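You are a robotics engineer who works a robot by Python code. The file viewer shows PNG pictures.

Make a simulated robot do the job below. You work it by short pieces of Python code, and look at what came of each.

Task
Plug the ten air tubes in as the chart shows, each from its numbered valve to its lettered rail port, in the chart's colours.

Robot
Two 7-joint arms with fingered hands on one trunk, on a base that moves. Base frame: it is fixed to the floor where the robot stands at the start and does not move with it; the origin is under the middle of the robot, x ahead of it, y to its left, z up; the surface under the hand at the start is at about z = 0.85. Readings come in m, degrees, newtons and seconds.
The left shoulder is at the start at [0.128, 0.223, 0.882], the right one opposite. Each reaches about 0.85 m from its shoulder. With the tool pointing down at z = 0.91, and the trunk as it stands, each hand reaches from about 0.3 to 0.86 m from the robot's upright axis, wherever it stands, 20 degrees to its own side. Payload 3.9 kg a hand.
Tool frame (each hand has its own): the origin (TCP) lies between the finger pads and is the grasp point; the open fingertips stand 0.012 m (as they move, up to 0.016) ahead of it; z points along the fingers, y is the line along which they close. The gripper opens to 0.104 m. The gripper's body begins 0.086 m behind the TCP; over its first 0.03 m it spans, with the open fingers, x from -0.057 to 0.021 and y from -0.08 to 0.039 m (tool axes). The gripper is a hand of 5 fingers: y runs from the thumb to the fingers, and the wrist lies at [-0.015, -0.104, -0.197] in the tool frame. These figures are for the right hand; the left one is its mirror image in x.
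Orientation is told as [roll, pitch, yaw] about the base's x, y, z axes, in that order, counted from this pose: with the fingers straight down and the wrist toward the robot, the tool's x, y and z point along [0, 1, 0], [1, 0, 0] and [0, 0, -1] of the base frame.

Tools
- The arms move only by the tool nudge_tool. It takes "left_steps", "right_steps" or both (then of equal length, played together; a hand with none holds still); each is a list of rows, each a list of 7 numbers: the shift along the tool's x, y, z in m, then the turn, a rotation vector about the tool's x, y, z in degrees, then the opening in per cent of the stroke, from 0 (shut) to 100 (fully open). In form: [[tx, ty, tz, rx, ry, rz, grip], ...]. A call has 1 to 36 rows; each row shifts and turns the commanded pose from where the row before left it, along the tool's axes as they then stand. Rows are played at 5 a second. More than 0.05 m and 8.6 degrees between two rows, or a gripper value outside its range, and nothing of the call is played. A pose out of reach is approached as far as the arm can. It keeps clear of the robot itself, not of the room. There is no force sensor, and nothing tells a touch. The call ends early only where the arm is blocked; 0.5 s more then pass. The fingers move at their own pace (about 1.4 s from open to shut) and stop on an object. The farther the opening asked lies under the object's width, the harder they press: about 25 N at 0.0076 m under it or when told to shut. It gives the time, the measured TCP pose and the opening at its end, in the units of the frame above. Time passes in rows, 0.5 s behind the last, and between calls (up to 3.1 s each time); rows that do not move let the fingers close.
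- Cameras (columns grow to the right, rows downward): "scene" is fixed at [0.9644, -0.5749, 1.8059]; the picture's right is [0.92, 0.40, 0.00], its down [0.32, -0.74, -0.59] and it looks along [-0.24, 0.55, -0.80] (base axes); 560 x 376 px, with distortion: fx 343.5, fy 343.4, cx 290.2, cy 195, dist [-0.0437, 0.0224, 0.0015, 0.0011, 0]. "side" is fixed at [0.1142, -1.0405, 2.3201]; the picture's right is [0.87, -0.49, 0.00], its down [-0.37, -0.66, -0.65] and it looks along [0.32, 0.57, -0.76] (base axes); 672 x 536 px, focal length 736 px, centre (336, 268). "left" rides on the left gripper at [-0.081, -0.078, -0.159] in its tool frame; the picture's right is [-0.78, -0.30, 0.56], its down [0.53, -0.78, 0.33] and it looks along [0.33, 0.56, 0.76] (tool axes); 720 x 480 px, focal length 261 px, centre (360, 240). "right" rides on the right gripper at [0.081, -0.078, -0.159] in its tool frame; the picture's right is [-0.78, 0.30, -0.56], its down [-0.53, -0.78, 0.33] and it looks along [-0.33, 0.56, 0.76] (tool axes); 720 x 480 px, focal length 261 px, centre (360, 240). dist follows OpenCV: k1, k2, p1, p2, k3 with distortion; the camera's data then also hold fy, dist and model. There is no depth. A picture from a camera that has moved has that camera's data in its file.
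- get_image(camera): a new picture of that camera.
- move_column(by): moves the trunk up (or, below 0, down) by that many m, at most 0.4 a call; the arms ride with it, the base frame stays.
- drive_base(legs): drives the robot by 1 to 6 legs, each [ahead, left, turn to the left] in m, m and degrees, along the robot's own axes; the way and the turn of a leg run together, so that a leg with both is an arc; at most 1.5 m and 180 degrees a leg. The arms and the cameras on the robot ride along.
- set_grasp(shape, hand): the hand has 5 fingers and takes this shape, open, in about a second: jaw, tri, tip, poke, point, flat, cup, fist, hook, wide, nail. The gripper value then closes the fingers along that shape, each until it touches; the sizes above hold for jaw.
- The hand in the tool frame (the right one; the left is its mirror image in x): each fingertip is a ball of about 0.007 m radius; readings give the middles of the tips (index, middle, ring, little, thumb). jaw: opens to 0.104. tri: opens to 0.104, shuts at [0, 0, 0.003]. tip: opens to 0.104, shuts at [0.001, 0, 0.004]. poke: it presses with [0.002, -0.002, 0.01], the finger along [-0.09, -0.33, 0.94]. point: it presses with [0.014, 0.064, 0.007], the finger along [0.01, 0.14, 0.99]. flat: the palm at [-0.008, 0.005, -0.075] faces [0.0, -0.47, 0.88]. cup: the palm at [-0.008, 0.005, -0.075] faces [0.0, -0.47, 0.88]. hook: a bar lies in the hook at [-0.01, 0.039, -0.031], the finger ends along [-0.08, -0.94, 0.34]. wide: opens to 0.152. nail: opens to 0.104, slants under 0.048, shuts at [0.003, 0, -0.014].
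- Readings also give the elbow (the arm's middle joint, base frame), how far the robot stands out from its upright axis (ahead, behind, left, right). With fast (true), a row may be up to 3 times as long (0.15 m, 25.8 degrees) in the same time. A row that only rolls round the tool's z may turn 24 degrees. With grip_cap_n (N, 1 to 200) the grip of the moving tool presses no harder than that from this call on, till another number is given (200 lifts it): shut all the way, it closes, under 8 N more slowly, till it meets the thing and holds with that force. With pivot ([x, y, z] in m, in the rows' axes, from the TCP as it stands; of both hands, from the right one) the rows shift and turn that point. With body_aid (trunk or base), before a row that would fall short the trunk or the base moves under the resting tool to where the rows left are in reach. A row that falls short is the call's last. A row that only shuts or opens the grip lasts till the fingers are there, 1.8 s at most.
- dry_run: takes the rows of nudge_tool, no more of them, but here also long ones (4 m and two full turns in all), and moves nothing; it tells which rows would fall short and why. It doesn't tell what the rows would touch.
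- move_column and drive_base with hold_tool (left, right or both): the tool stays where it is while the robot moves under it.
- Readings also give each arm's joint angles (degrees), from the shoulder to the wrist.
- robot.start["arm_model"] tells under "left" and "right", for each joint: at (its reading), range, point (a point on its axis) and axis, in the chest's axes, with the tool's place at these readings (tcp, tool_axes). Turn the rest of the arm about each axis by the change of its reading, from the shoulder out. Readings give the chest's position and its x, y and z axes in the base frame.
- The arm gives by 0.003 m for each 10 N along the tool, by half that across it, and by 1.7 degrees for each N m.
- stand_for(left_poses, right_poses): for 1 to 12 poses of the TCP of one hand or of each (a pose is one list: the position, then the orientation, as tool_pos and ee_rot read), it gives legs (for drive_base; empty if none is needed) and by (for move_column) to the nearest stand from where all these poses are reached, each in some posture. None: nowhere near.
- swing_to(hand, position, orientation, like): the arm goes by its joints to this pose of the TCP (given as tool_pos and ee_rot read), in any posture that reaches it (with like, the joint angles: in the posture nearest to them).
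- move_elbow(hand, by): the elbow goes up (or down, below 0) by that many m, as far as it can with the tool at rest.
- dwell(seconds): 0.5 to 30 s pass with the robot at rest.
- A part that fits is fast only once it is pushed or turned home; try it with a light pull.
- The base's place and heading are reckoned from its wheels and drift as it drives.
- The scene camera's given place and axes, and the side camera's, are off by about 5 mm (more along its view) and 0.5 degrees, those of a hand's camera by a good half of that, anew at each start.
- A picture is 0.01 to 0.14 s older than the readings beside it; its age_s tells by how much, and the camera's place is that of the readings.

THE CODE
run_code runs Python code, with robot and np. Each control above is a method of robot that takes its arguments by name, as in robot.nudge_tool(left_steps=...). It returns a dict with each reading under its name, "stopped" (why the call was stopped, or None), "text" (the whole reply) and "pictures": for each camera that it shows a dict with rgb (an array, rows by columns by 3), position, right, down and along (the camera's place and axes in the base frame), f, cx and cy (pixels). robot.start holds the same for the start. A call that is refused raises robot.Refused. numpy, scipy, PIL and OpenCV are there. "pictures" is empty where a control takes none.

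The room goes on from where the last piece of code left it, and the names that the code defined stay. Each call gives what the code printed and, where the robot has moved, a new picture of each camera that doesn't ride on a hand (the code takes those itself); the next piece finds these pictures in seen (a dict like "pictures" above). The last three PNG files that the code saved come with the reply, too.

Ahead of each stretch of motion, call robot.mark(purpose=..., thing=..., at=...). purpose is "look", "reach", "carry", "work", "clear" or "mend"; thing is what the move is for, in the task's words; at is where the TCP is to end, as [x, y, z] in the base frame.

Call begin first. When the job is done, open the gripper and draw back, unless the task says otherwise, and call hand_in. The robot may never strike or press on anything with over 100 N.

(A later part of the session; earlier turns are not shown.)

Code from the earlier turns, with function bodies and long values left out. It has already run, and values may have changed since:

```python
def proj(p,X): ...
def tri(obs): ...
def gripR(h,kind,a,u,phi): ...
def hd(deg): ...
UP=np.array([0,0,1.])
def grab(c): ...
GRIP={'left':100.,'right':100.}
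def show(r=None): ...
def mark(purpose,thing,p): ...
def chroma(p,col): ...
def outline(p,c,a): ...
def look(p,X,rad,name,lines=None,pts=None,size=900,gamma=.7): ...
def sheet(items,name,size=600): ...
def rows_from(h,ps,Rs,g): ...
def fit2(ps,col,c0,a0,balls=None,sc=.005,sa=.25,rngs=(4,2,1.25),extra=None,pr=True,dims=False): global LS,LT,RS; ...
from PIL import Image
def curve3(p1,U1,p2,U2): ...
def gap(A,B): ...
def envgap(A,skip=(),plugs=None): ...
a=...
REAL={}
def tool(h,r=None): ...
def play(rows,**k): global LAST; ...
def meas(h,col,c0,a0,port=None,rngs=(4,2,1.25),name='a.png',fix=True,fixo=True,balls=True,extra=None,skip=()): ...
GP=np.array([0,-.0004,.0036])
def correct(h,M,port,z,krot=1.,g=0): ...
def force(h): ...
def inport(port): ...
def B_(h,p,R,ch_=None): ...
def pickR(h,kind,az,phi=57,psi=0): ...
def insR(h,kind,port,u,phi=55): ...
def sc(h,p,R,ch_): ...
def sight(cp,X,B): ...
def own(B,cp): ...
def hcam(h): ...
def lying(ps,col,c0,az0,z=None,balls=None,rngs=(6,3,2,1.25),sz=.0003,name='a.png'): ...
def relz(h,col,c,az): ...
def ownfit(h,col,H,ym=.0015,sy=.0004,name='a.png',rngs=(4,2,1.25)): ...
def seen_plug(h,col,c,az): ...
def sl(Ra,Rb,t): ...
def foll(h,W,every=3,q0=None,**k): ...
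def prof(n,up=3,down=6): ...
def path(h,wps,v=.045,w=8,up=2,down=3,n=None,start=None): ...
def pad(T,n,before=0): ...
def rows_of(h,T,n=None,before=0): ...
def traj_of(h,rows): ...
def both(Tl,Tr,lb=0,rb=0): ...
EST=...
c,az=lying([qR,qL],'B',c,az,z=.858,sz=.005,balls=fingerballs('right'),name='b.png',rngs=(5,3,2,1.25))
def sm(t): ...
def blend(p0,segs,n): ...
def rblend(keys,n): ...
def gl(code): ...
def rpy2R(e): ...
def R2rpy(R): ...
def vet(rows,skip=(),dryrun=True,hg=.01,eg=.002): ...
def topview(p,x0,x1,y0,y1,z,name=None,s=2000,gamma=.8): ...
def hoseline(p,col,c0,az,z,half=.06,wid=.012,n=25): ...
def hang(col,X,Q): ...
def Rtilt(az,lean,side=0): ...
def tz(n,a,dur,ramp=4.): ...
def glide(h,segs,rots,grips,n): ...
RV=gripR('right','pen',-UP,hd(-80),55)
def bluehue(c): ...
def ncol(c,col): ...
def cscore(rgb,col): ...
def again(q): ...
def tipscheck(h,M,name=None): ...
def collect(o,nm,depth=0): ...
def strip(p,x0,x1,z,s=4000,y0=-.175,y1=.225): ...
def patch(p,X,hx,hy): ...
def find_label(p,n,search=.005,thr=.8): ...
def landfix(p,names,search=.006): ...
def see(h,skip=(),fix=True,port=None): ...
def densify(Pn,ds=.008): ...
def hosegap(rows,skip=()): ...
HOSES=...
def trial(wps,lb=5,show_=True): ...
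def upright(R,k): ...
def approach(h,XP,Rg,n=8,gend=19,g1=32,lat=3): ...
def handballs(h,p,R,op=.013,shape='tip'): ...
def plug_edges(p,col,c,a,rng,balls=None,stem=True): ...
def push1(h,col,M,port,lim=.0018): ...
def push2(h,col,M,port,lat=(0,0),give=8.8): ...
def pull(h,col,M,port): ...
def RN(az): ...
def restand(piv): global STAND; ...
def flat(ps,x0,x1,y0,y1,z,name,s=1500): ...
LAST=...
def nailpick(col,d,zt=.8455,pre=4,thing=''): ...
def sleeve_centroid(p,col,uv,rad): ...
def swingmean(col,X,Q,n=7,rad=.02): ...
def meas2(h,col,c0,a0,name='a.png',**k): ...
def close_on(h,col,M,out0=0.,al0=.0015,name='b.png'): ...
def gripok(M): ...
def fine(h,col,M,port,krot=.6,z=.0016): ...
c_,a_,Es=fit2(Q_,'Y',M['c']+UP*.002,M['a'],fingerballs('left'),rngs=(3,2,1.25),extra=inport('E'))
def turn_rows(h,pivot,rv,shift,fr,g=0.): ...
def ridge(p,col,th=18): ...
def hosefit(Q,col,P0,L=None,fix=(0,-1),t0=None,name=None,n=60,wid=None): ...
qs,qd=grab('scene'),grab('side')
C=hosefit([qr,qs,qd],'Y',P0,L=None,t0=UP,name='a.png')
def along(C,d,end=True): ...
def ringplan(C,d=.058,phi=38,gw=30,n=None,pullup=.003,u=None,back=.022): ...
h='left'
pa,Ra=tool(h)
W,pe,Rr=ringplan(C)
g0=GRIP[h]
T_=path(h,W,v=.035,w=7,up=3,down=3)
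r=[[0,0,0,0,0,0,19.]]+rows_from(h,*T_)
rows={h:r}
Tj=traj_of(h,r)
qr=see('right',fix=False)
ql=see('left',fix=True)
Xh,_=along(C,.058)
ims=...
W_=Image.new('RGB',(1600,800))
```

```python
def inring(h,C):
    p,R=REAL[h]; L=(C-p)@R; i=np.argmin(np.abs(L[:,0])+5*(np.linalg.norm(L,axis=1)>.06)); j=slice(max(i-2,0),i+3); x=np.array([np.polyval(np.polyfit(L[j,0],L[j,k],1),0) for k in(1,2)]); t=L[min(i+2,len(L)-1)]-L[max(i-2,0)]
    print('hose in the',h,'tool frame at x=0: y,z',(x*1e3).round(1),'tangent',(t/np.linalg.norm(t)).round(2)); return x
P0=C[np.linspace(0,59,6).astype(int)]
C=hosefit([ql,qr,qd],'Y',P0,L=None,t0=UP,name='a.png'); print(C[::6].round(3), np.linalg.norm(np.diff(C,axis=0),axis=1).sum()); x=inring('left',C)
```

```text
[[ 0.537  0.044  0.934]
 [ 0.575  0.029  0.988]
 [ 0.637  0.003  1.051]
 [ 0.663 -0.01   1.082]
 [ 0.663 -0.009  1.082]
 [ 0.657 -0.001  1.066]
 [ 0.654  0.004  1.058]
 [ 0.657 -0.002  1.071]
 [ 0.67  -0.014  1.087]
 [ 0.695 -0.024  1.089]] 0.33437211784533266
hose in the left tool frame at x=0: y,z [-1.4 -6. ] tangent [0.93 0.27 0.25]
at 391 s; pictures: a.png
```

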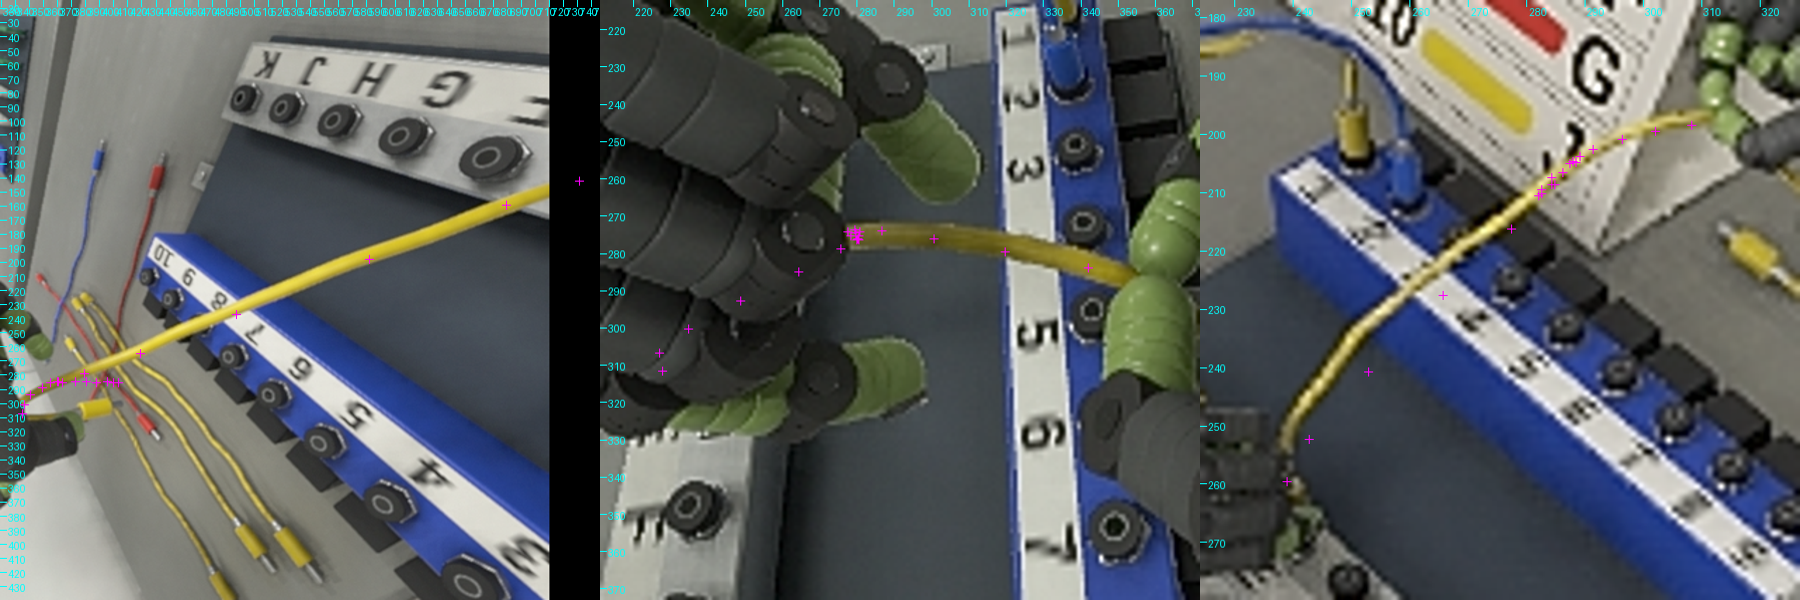

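```python
def cols(q,col,us,v0,rad=9):
    ch=chroma(q,col); out=[]
    for u,v in zip(us,v0):
        lo=int(v-rad); s=ch[lo:lo+2*rad+1,int(u)]; w=np.clip(s-.5*s.max(),0,None); out.append((int(u)+.5,lo+.5+(w*np.arange(len(s))).sum()/w.sum()))
    return np.array(out)
U1=cols(qr,'Y',np.arange(280,352,8),np.interp(np.arange(280,352,8),[280,300,330,350],[275,275.5,280,286]),6)
U2=np.array([(342,298.5),(350,292.5),(360,287.5),(375,280.5),(400,270.5),(430,257.5),(462,244),(520,222),(600,193)],float)
o=curve3(qr,U1,ql,U2); X_=np.array([x for x,e in o]); print(X_.round(4),[round(e,1) for x,e in o]); print(((X_-REAL['left'][0])@REAL['left'][1]*1e3).round(1))
```

```text
[[ 0.6642 -0.0115  1.0839]
 [ 0.6717 -0.0151  1.0879]
 [ 0.6787 -0.0187  1.091 ]
 [ 0.6851 -0.0213  1.0932]
 [ 0.6909 -0.0238  1.0939]
 [ 0.6964 -0.0251  1.0931]
 [ 0.7016 -0.0271  1.0916]
 [ 0.7069 -0.029   1.0909]
 [ 0.7121 -0.0314  1.0895]] [np.float64(0.1), np.float64(0.1), np.float64(0.1), np.float64(0.2), np.float64(0.5), np.float64(3.6), np.float64(5.6), np.float64(8.0), np.float64(9.4)]
[[-5.3 -1.5 -7.4]
 [ 3.6  0.2 -5.4]
 [11.5  2.  -3.1]
 [18.2  3.  -0.6]
 [23.6  4.1  2.8]
 [27.5  4.1  6.8]
 [30.9  4.7 11.4]
 [34.9  5.3 15.5]
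 [38.4  6.5 20.1]]
at 391 s; pictures: none, as the robot has not moved
```

```python
def closeup2(X,mm=.06,name='a.png',pts=None):
    Q=[see('left',fix=False),see('right',fix=False)]
    ims=[look(q,X,mm*q['f']/np.linalg.norm(X-q['position']),None,size=800,pts=None if pts is None else proj(q,pts)).resize((800,800)) for q in Q]
    W_=Image.new('RGB',(1600,800)); [W_.paste(i,(800*j,0)) for j,i in enumerate(ims)]; W_.save(name); return Q
play({'left':[[0,-.0005,.005,0,0,0,26.],[0,0,0,0,0,0,0.]]},grip_cap_n=8); show(); print(LAST['left_fingertips'])
Q=closeup2(tool('left')[0])
```

```text
left: p [ 0.6758 -0.0168  1.0763] open 0.0 q [66.1, -1.1, -55.7, 70.4, 83.8, -68.7, -89.8] elbow [0.327 0.226 1.146]
right: p [ 0.717  -0.0307  1.0758] open 0.0 q [53.2, 39.2, -29.0, 70.4, 98.2, -84.9, -5.4] elbow [ 0.561 -0.356  1.126]
t 392.9 stopped None chest z 1.2695
[[-0.0025, 0.0046, 0.004], [0.0094, -0.0045, -0.0473], [0.0251, -0.0074, -0.0561], [0.0355, -0.0079, -0.0622], [0.0005, -0.0062, 0.0027]]
at 393 s; pictures: scene, side, a.png
```

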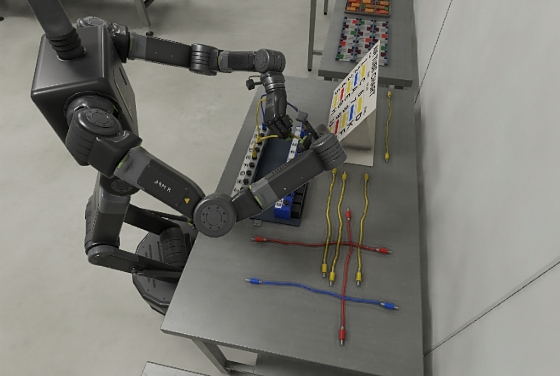

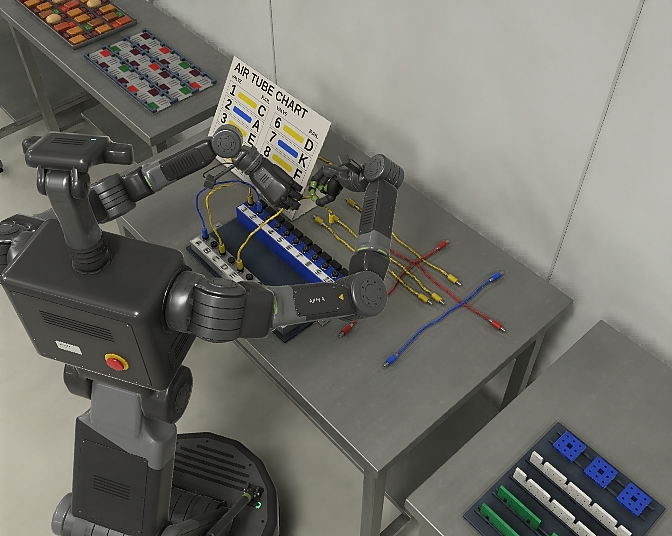

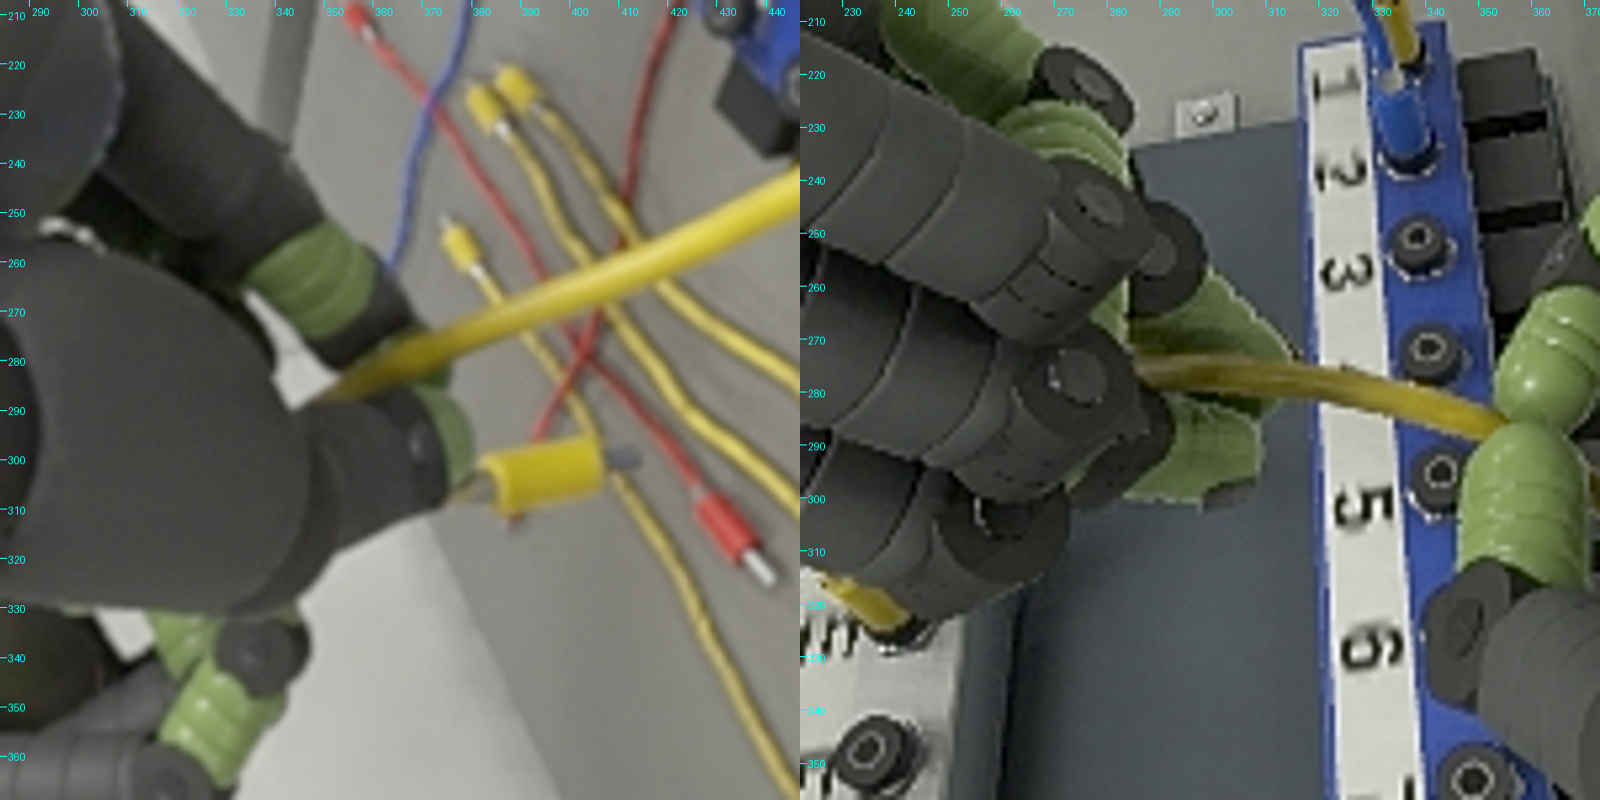

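```python
B={h:handballs(h,*tool(h),.104 if h=='right' else 0.) for h in('left','right')}; print('gap when open',gap(B['left'],B['right']),envgap(B['right']))
mark('clear','yellow tube, hose handed to the left hand',tool('right')[0])
LAST=robot.set_grasp(shape='tip',hand='right'); GRIP['right']=100; EST['right']=None; show()
Q=closeup2(np.array([.70,-.02,1.01]),mm=.12)
```

```text
gap when open 0.04285623859840117 0.14184139725025355
left: p [ 0.6757 -0.0168  1.0762] open 0.0 q [66.0, -1.1, -55.7, 70.5, 83.8, -68.7, -89.8] elbow [0.327 0.226 1.146]
right: p [ 0.717  -0.0307  1.0759] open 0.0907 q [53.2, 39.2, -29.0, 70.4, 98.2, -84.9, -5.4] elbow [ 0.561 -0.356  1.126]
t 393.8 stopped None chest z 1.2695
at 395 s; pictures: scene, side, a.png
```

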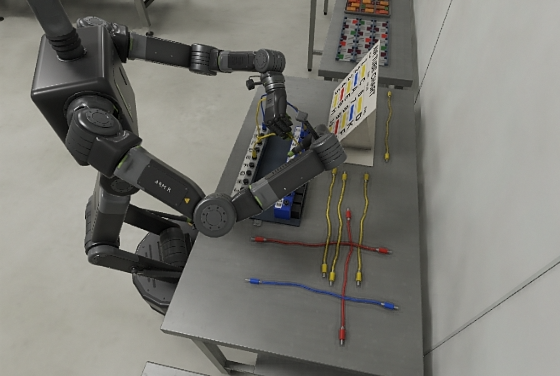

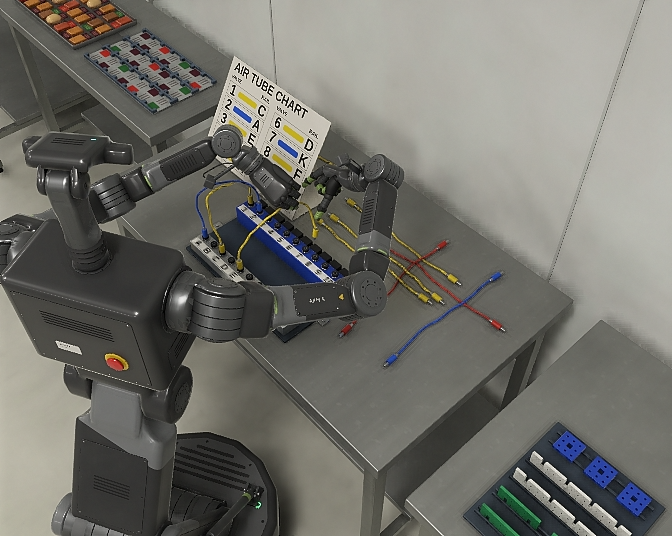

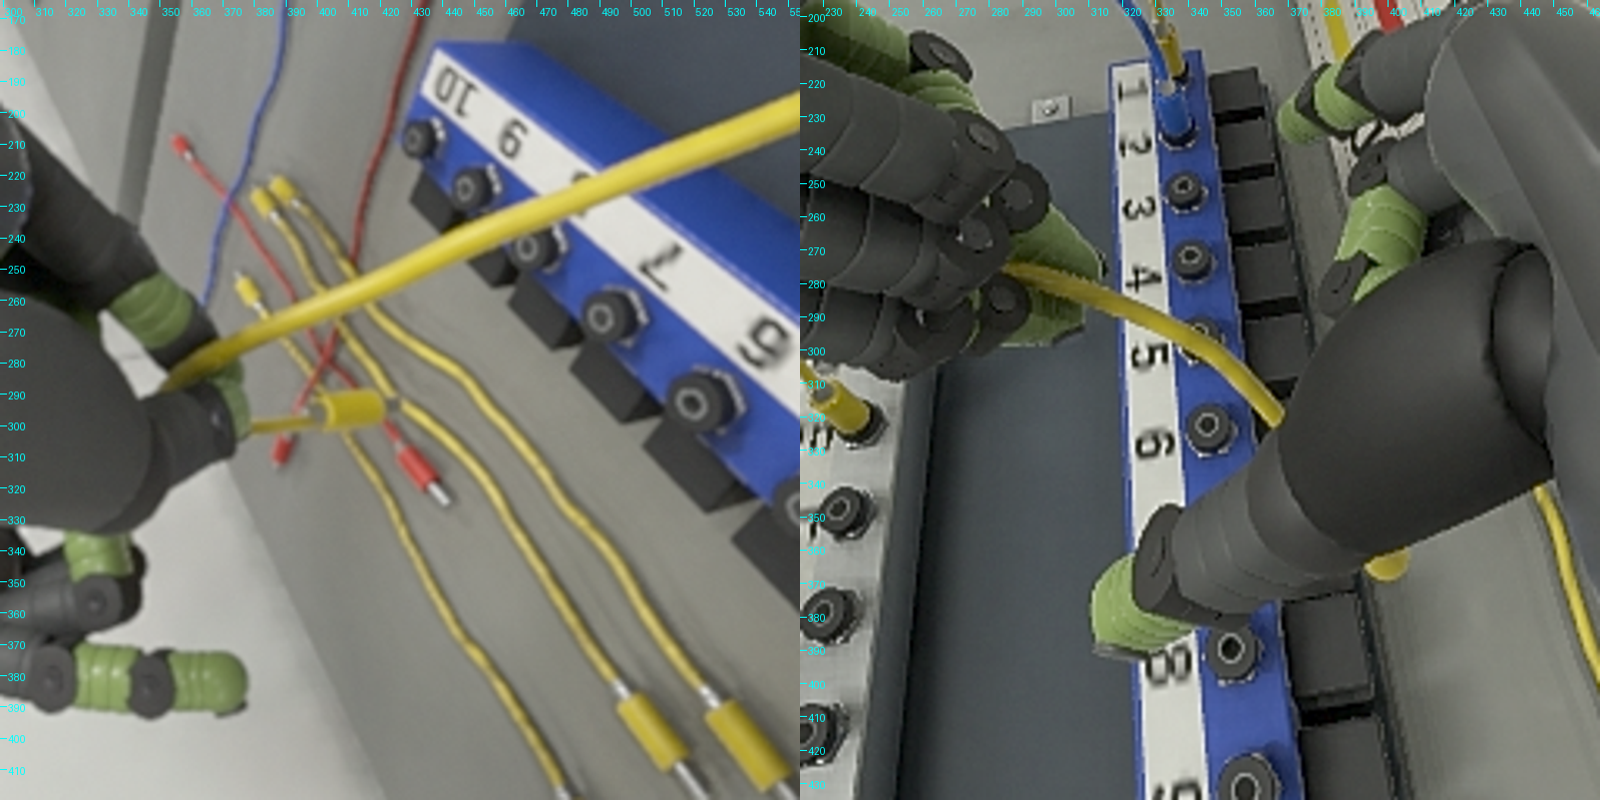

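```python
ql=Q[0]; qr=Q[1]; qd=grab('side')
u1=sleeve_centroid(ql,'Y',np.array([408,294.]),14); u2=sleeve_centroid(qd,'Y',np.array([315.5,233.]),5); print(u1,u2)
X,res=tri([(ql,u1),(qd,u2)]); print(X.round(4),res.round(1),proj(qr,X))
c,a,Es=fit2([ql,qr],'Y',X,np.array([.3,-.2,-.93]),None,rngs=(6,3,2,1.25))
sheet([(q,c,.04*q['f']/((c-q['position'])@q['along']),outline(q,c,a),E) for q,E in zip([ql,qr],Es)],'a.png',800)
look(qd,X,45,'b.png',lines=outline(qd,c,a),size=700)
```

```text
[411.757  294.8929] [320.4582 233.6789]
[ 0.7387 -0.0513  0.9906] [ 2.4 -3.   3.2 -8.2] [[390.2025 347.6852]]
Traceback (most recent call last):
  File "code216", line 4, in <module>
    c,a,Es=fit2([ql,qr],'Y',X,np.array([.3,-.2,-.93]),None,rngs=(6,3,2,1.25))
           ~~~~^^^^^^^^^^^^^^^^^^^^^^^^^^^^^^^^^^^^^^^^^^^^^^^^^^^^^^^^^^^^^^
  File "code56", line 57, in fit2
    c,a=c0+x[:3],dirfrom(a0,x[3:]); Es=[plug_edges(p,col,c,a,rng,balls,it>0 or len(rngs)==1) for p in ps]
                                        ~~~~~~~~~~^^^^^^^^^^^^^^^^^^^^^^^^^^^^^^^^^^^^^^^^^^
  File "code169", line 4, in plug_edges
    B,N=along(Hs[0]); k=~hidden(p,B,c,balls)&((sdist(fer,B)>1)|(rear<.1))
        ~~~~~^^^^^^^
TypeError: along() missing 1 required positional argument: 'd'
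at 398 s; pictures: none, as the robot has not moved
```

```python
import linecache,types,dis,ast
hpoint=along
SRC={k:''.join(v[2]) for k,v in linecache.cache.items() if k.startswith('code') and len(v)>2}
for nm in ('along','ridge','cols','inring','hosefit','closeup2','ringplan'):
    print(nm,[k for k,s_ in SRC.items() if f'def {nm}(' in s_])
def redo(nm,k):
    for nd in ast.walk(ast.parse(SRC[k])):
        if isinstance(nd,ast.FunctionDef) and nd.name==nm: return ast.get_source_segment(SRC[k],nd)
k0=[k for k,s_ in SRC.items() if 'def along(' in s_]; print([redo('along',k) for k in k0])
def gl(co):
    s_={i.argval for i in dis.get_instructions(co) if i.opname=='LOAD_GLOBAL'}
    for c_ in co.co_consts:
        if isinstance(c_,types.CodeType): s_|=gl(c_)
    return s_
FN={k:v for k,v in list(globals().items()) if isinstance(v,types.FunctionType) and v.__code__.co_filename.startswith('code')}
print(sorted(FN))
dep={}
for k,v in FN.items():
    for g_ in gl(v.__code__):
        if g_ in globals() and not callable(globals()[g_]) and not isinstance(globals()[g_],types.ModuleType): dep.setdefault(g_,[]).append(k)
print({k:v[:4] for k,v in dep.items()})
```

```text
along ['code56', 'code209', 'code217']
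ridge ['code208']
cols ['code213']
inring ['code212']
hosefit ['code208']
closeup2 ['code214']
ringplan ['code209']
['def along(H,ds=1.):\n    Hc=np.r_[H,H[:1]]; s=np.r_[0,np.cumsum(np.linalg.norm(np.diff(Hc,axis=0),axis=1))]; t=np.arange(0,s[-1],ds)\n    f=lambda t:np.stack([np.interp(t%s[-1],s,Hc[:,0]),np.interp(t%s[-1],s,Hc[:,1])],1)\n    B=f(t); T=f(t+.8)-f(t-.8); N=np.stack([T[:,1],-T[:,0]],1); N/=np.linalg.norm(N,axis=1)[:,None]+1e-9; N*=np.sign(((B-H.mean(0))*N).sum(1))[:,None]; return B,N', 'def along(C,d,end=True):\n    s=np.r_[0,np.cumsum(np.linalg.norm(np.diff(C,axis=0),axis=1))]; x=s[-1]-d if end else d\n    f=lambda x: np.array([np.interp(x,s,C[:,k]) for k in range(3)]); t=f(x+.008)-f(x-.008); return f(x),t/np.linalg.norm(t)', None]
['B_', 'R2rpy', 'RN', 'Rtilt', 'add', 'addview', 'adj', 'again', 'along', 'approach', 'armpts', 'ballline', 'ballsil', 'basis', 'best', 'blend', 'blob', 'bluehue', 'both', 'boxdist', 'bundle', 'burst', 'cam', 'camM', 'camT', 'camW', 'check', 'chest', 'chestT', 'chroma', 'circ', 'close_on', 'closeup', 'closeup2', 'collar_edges', 'collarlines', 'collect', 'cols', 'correct', 'cscore', 'curve3', 'cylpts', 'dense', 'densify', 'dirfrom', 'dry', 'edgepts', 'envgap', 'esearch', 'f', 'f2', 'ferr', 'find_label', 'find_port', 'fine', 'fingerballs', 'fit2', 'fit_ball', 'fit_lying', 'fit_plug', 'fit_tips', 'fk', 'flat', 'foll', 'follow', 'force', 'fr', 'frT', 'gap', 'gl', 'glide', 'grab', 'gray', 'green', 'gripR', 'gripok', 'handballs', 'hang', 'hang2', 'hcam', 'hd', 'held', 'held_fit', 'hidden', 'hosefit', 'hosegap', 'hoseline', 'hpoint', 'hull', 'ik', 'inhand', 'inport', 'inring', 'ins', 'insR', 'l34', 'l5', 'landfix', 'leg_to', 'like', 'look', 'lying', 'mark', 'meas', 'meas2', 'measure', 'mouth', 'move', 'nailpick', 'ncol', 'near', 'odoRt',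 'onz', 'other', 'outline', 'own', 'ownfit', 'pad', 'parts', 'patch', 'path', 'pic', 'pickR', 'pk', 'plan', 'play', 'plug_edges', 'pnp', 'portobs', 'ports_from', 'pose', 'prof', 'proj', 'ptsfit', 'pull', 'push1', 'push2', 'r5', 'ray', 'rblend', 'real', 'realtool', 'recam', 'rect', 'redo', 'refine', 'refine2', 'relz', 'restand', 'rgbf', 'ridge', 'ringline', 'ringplan', 'rodr', 'rolled', 'rotang', 'rows_from', 'rows_of', 'rpy2R', 'rpyB', 's45', 's8', 'samp3', 'sample', 'sc', 'sd', 'sdist', 'seatview', 'see', 'seen_plug', 'sheet', 'show', 'sight', 'sl', 'sleeve_centroid', 'sm', 'st', 'step', 'stereo', 'strip', 'swingmean', 'timed', 'tipobs', 'tips', 'tipscheck', 'toB', 'toT', 'tool', 'tool_for', 'tool_read', 'topview', 'toread', 'track', 'traj_of', 'tri', 'trial', 'turn_rows', 'tz', 'unpack', 'up', 'upright', 'v', 'vcam', 'vet', 'views', 'ymid', 'zoom']
{'O': ['add'], 'VAL': ['ports_from', 'bundle', 'portobs', 'near'], 'RAIL': ['ports_from', 'bundle', 'portobs', 'near'], 'free': ['unpack'], 'P': ['unpack'], 'cams': ['unpack', 'bundle'], 'pics': ['v', 'collect'], 'robot': ['pic', 'dry', 'play', 'mark'], 'RT': ['toT', 'frT', 'pose', 'chest'], 'RREF': ['rpy2R', 'R2rpy'], 'MA': ['fk', 'ik', 'best', 'foll'], 'CH0': ['chestT'], 'CHR': ['chestT'], 'CLO': ['best'], 'CHI': ['best'], 'UP': ['pk', 'ins', 'odoRt', 'rolled'], 'DT': ['pk', 'ins'], 'G': ['ins'], 'TH': ['leg_to'], 'LAST': ['leg_to', 'chest', 'show', 'tips'], 'VIEWS': ['addview', 'bundle'], 'PIV': ['odoRt', 'restand'], 'ODO': ['camW', 'bundle', 'chest', 'toB'], 'CAL': ['camW', 'bundle'], 'FREE': ['bundle'], 'TIPOBS': ['bundle', 'tipobs'], 'ZS': ['bundle', 'fit_lying', 'lying'], 'PANT': ['bundle'], 'STAND': ['cam', 'grab', 'chest', 'toB'], 'EST': ['tool', 'play', 'see', 'force'], 'GRIP': ['dense', 'play', 'rows_of', 'vet'],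 'RS': ['outline', 'edgepts', 'fit_lying', 'fit_plug'], 'LS': ['outline', 'edgepts', 'fit_lying', 'fit_plug'], 'LT': ['outline', 'parts'], 'PORT': ['portobs', 'pnp', 'refine', 'plug_edges'], 'REAL': ['inhand', 'fingerballs', 'see', 'meas'], 'GP': ['inhand', 'insR', 'approach', 'close_on'], 'Es': ['f2'], 'a': ['f2'], 'pL': ['f2'], 'pR': ['f2'], 'c': ['f2'], 'MOUNT': ['vcam', 'real'], 'TIP': ['tool_for', 'plug_edges', 'measure', 'correct'], 'RST': ['parts', 'plug_edges'], 'RF': ['parts', 'plug_edges', 'ferr'], 'HC': ['collar_edges', 'refine2', 'collarlines'], 'RC': ['collar_edges', 'refine2', 'collarlines'], 'USED': ['measure', 'stereo', 'seatview', 'envgap'], 'LF': ['ptsfit'], 'BOX': ['envgap'], 'ch': ['B_'], 'ST_': ['patch', 'find_label'], 'LAB': ['find_label', 'landfix', 'restand'], 'LT_': ['find_label'], 'OBS': ['fr'], 'L': ['fr'], 'HOSES': ['hosegap'], 'plN': ['trial'], 'pl': ['trial'], 'NAME': ['push1', 'pull'], 'SRC': ['redo']}
at 398 s; pictures: none, as the robot has not moved
```

```python
exec(redo('along','code56'))
def ringplan(C,d=.058,phi=38,gw=30,u=None,back=.022,deep=.015):
    h='left'; Xh,t=hpoint(C,d); az=np.degrees(np.arctan2(t[1],t[0])); Rr=gripR(h,'rev',-UP,hd(u if u is not None else az+180),phi); pe=Xh+Rr[:,2]*deep
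    pa,Ra=tool(h); L=np.linalg.norm(np.diff(C,axis=0),axis=1).sum()
    W=[(pa+UP*.018-Ra[:,2]*.006,Ra,19)]
    for f_,k,b in((.22,.25,back*.8),(.5,.65,back),):
        X_,_=hpoint(C,f_*L,False); R_=sl(Ra,Rr,k); W.append((X_-R_[:,2]*b,R_,gw))
    X_,_=hpoint(C,d+.02); W.append((X_-Rr[:,2]*.012,Rr,gw)); W.append((pe,Rr,gw))
    print('ring at',Xh.round(3),'tangent',t.round(2),'az',round(az))
    return W,pe,Rr
ql=see('left',fix=False); qr=see('right',fix=True); qd=grab('side')
ims=[look(q,X,r_,None,size=600).resize((600,600)) for q,r_ in((ql,50),(qr,70),(qd,40))]
W_=Image.new('RGB',(1800,600)); [W_.paste(i,(600*j,0)) for j,i in enumerate(ims)]; W_.save('a.png')
```

```text
at 402 s; pictures: a.png
```

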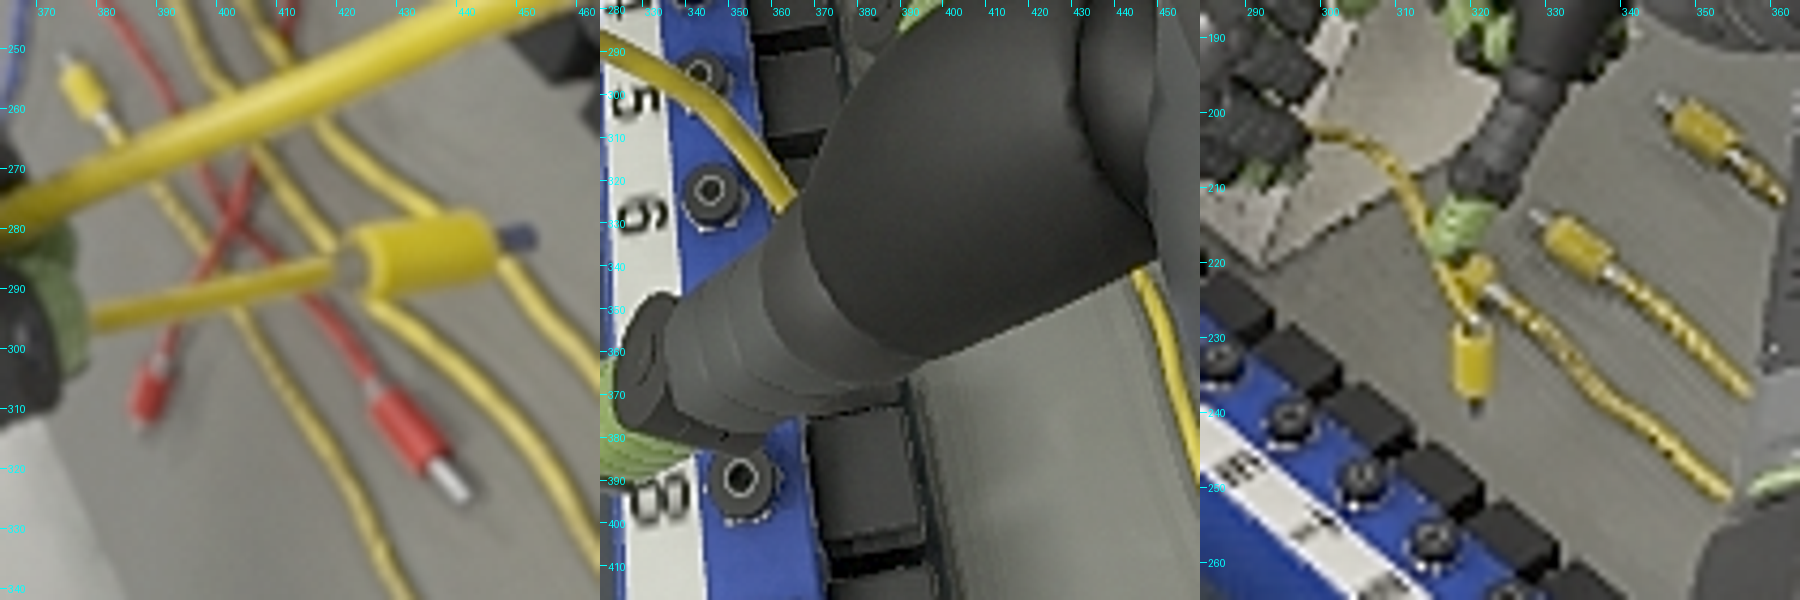

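```python
ql=see('left',fix=True)
pL,RL=tool('left'); pRr,RRr=tool('right')
RL2=gripR('left','rev',-UP,hd(178),38); pL2=np.array([.640,.062,1.078])
off=RL2@RL.T@(np.array([.735,-.05,.985])-pL); XP=pL2+off; print('plug then',XP.round(3))
pw=XP-RV@GP-RV[:,2]*.05
n=13
rows={'left':glide('left',[(pL2-pL,0,9,4.5)],[(RL2,0,9,4.5)],[(n,0)],n),
      'right':glide('right',[((.01,-.035,.0),0,6,3),(pw-pRr-np.array([.01,-.035,0]),3,10,5)],[(RV,0,12,4)],[(8,42),(n,42)],n)}
ok=vet(rows); hosegap(rows)
# gap between the right hand and the hanging leg on the way
leg=np.array([pL+RL@[0,0,-.01],[.70,-.027,1.085],[.722,-.04,1.05],[.732,-.048,1.005],[.737,-.051,.96]]); legL=(densify(leg)-pL)@RL
TL,TR=traj_of('left',rows['left']),traj_of('right',rows['right'])
print([round(float(gap(handballs('right',p,R,w[6]*.00104),np.c_[legL@Rl.T+pl_,np.full(len(legL),.004)])),3) for p,R,w,pl_,Rl in zip(*TR,rows['right'],*TL)])
```

```text
plug then [0.704 0.04  0.985]
13 rows; hands gap 0.039 at 0 env {'left': (0.142, 8), 'right': (0.082, 12)}
  left margin 22.0 joint 2 jump 3.0 min|q6| 67.0 err 0.0002 end [62, 12, -54, 87, 78, -67, -76] row max 0.018 2.5
  right margin 30.0 joint 6 jump 12.0 min|q6| 43.0 err 0.0001 end [20, 44, -22, 107, 48, -43, 68] row max 0.016 7.0
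  hoses {'left': (0.067, 8, '2'), 'right': (0.145, 12, '2')}
[0.032, 0.035, 0.028, 0.038, 0.056, 0.068, 0.072, 0.068, 0.06, 0.051, 0.043, 0.04, 0.039]
at 405 s; pictures: scene, side
```

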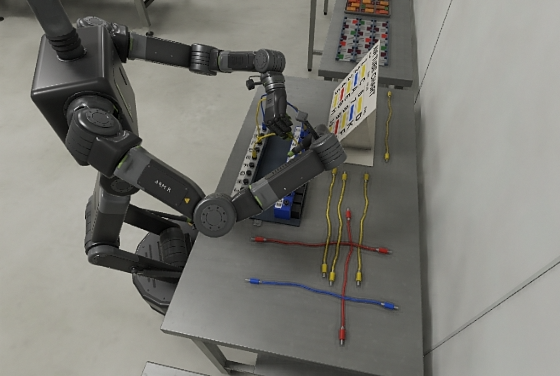

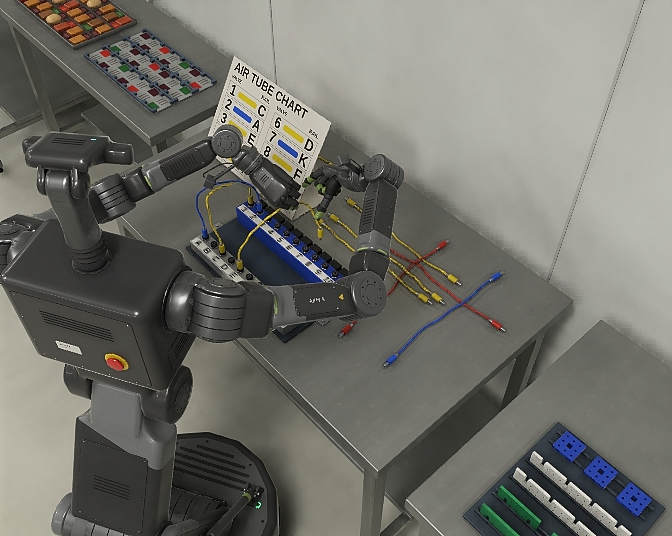

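```python
mark('reach','yellow tube, valve plug',pw)
play(rows,grip_cap_n=8); show(); EST['right']=None
Q=closeup2(XP,mm=.07)
X,e=swingmean('Y',XP,Q,rad=.025)
```

```text
left: p [0.6398 0.062  1.0755] open 0.0 q [62.0, 12.2, -53.6, 86.6, 78.5, -67.5, -76.5] elbow [0.28  0.29  1.128]
right: p [ 0.7116 -0.0032  1.0159] open 0.0434 q [19.8, 43.4, -21.2, 107.5, 48.0, -43.6, 68.5] elbow [ 0.468 -0.433  1.046]
t 409.1 stopped None chest z 1.2679
rest [0.6838 0.0423 0.9565] res [-0.2  0.3  0.1  0.3] swing mm [[0.2, 0.4], [0.1, 0.2]] [7, 7]
at 414 s; pictures: scene, side, a.png
```

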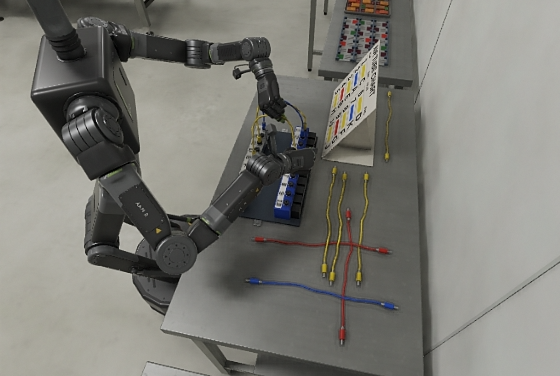

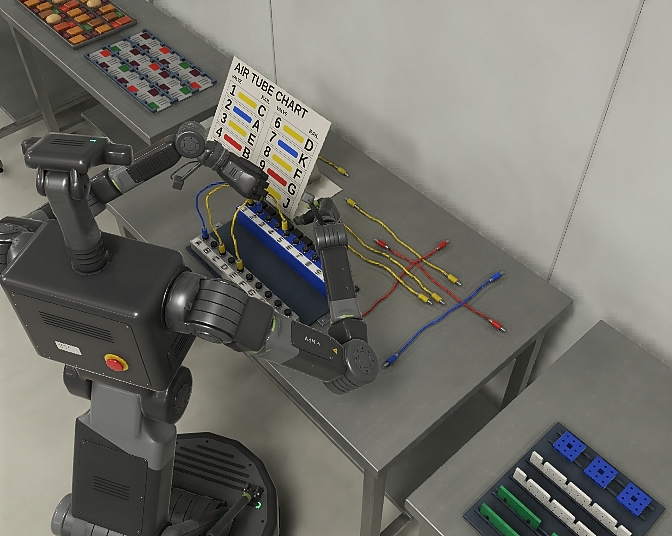

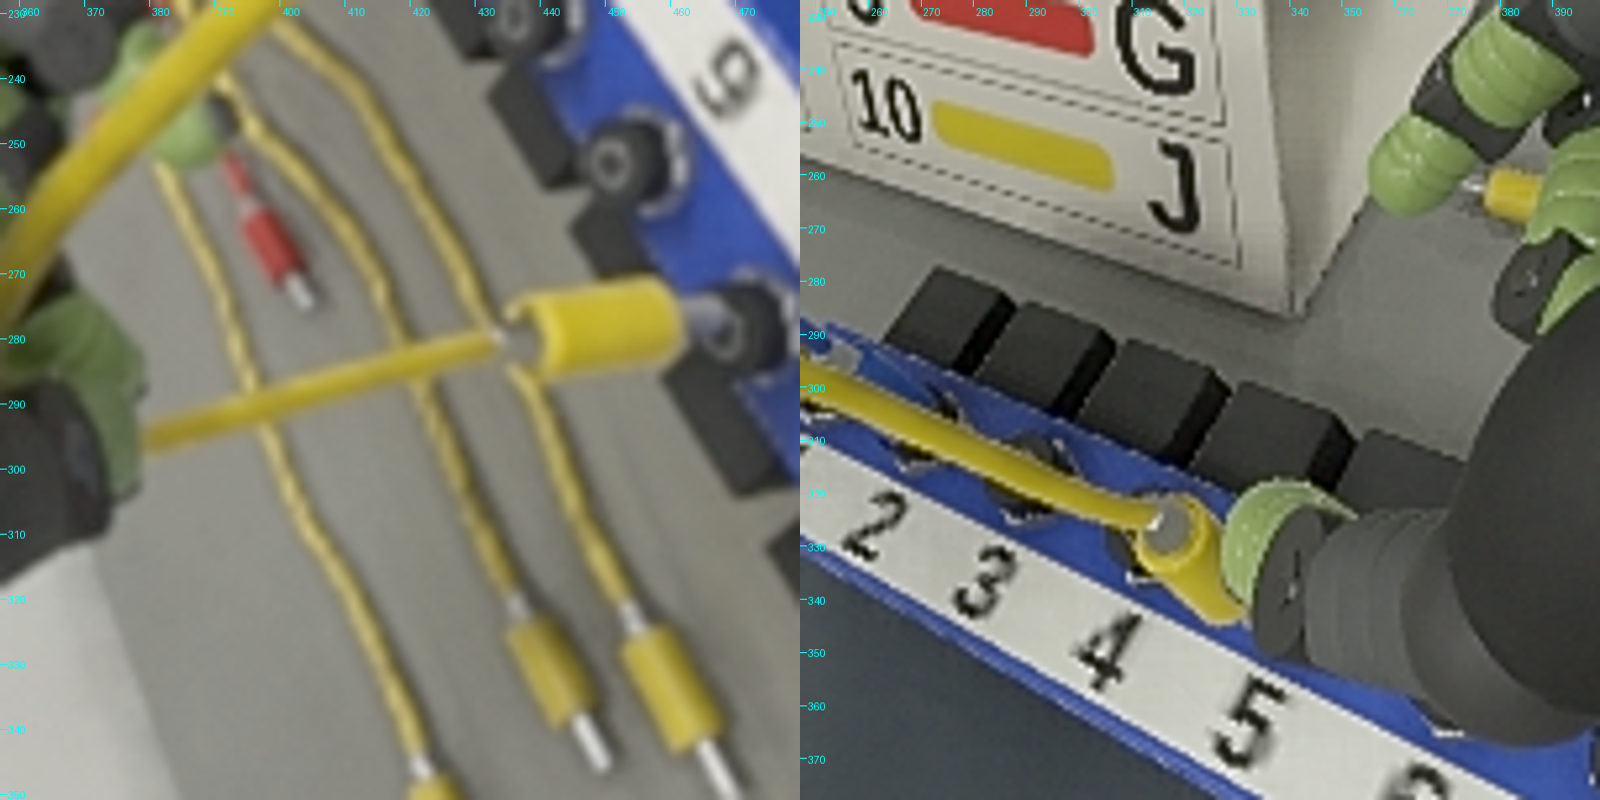

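```python
M=meas('right','Y',X,np.array([0,-.05,-1.]),rngs=(6,3,2,1.25))
print(M['a'])
def penR(a,u=-80,phi=55,k=1.):
    a=np.array(a); a=a*k-UP*(1-k); return gripR('right','pen',a/np.linalg.norm(a),hd(u),phi)
Rg=penR(M['a']); pe,rows=approach('right',M['c'],Rg,n=8,gend=20,g1=32); print(pe); ok=vet(rows); hosegap(rows)
```

```text
fit [0.6853 0.0411 0.9581] [-0.023 -0.002 -1.   ] [[38, 1, 13], [52, 21, 10]] [[-0.07, 0.01, -0.27], [-0.07, 0.11, -0.15]]
right in hand: c [-21.1 -18.2  72.1] a [-0.82  -0.021  0.572] phi 55.1 | outward 44.1 along 56.8
cams [(12, [1.4, -0.2, 1.1]), (24, [-1.0, -0.5, 0.8])] open 0.0434
[-0.023  -0.0016 -0.9997]
[0.6863 0.0383 0.9616]
8 rows; hands gap 0.061 at 5 env {'right': (0.024, 5)}
  right margin 36.0 joint 4 jump 3.0 min|q6| 41.0 err 0.0001 end [18, 35, -25, 104, 38, -41, 70] row max 0.02 0.3
  hoses {'right': (0.101, 6, '2')}
at 419 s; pictures: scene, side, a.png
```

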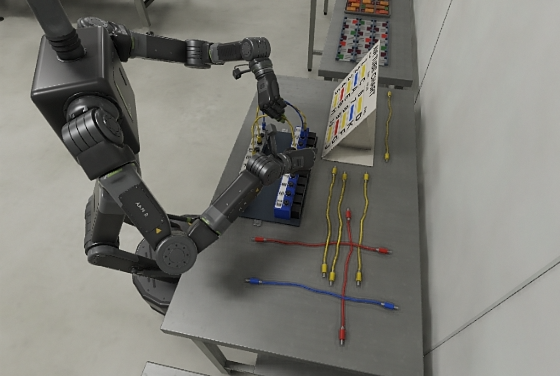

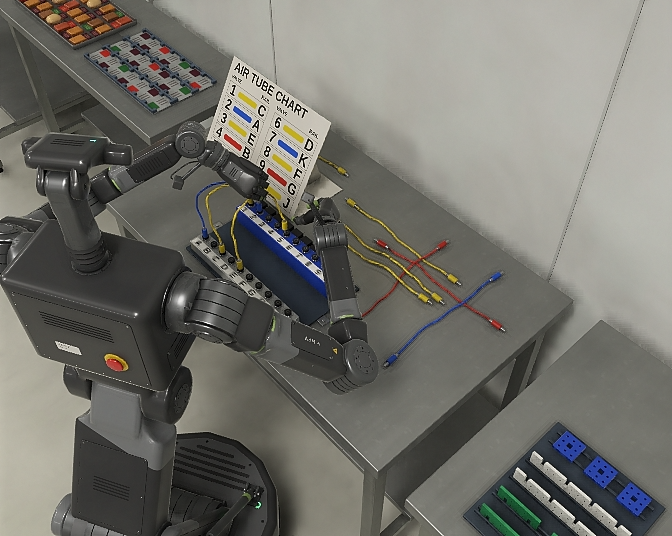

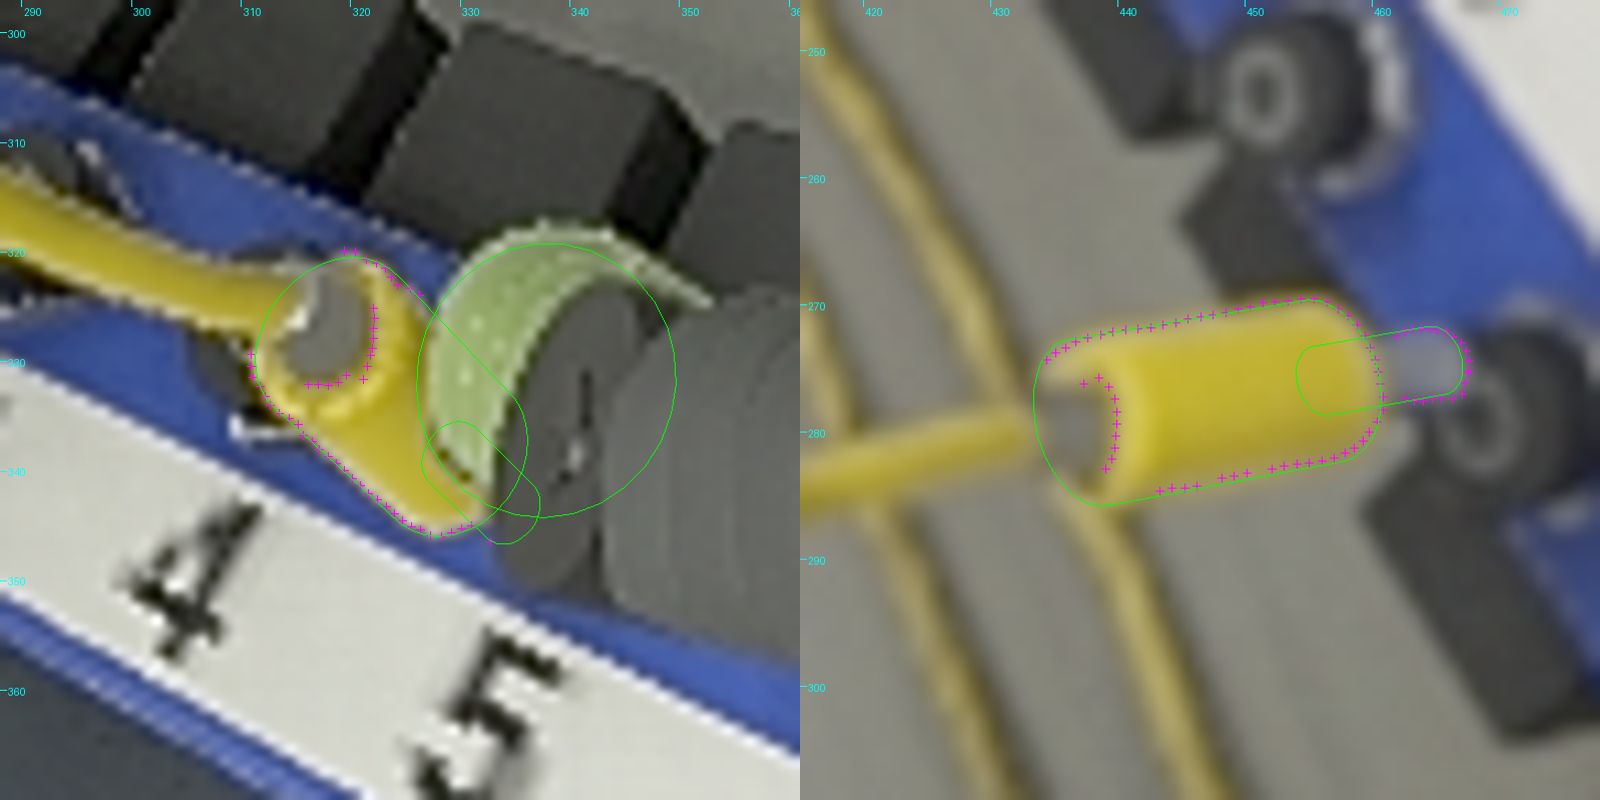

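```python
mark('reach','yellow tube, valve plug',pe); play(rows)
M=meas('right','Y',M['c'],M['a'],rngs=(6,3,2,1.25)); r_=tipscheck('right',M,'c.png')
```

```text
fit [0.686  0.0412 0.9584] [-0.015 -0.017 -1.   ] [[45, 0, 17], [43, 20, 10]] [[0.08, None, -0.08], [0.0, 0.17, -0.26]]
right in hand: c [-1.6 -0.2  4. ] a [-0.83   0.007  0.557] phi 56.1 | outward -0.5 along 1.6
cams [(8, [3.8, -0.5, 2.2]), (22, [-0.9, -0.6, 0.9])] open 0.0224
tip [ 1.2 17.9  5.1] 6.89 [17, 29]
tip [  0.1 -16.5   2.3] 7.9 [26, 19]
plug outward of index, thumb [-2.4  0.5] along [1.6 2.5] y -2.0
at 423 s; pictures: scene, side, a.png, c.png
```

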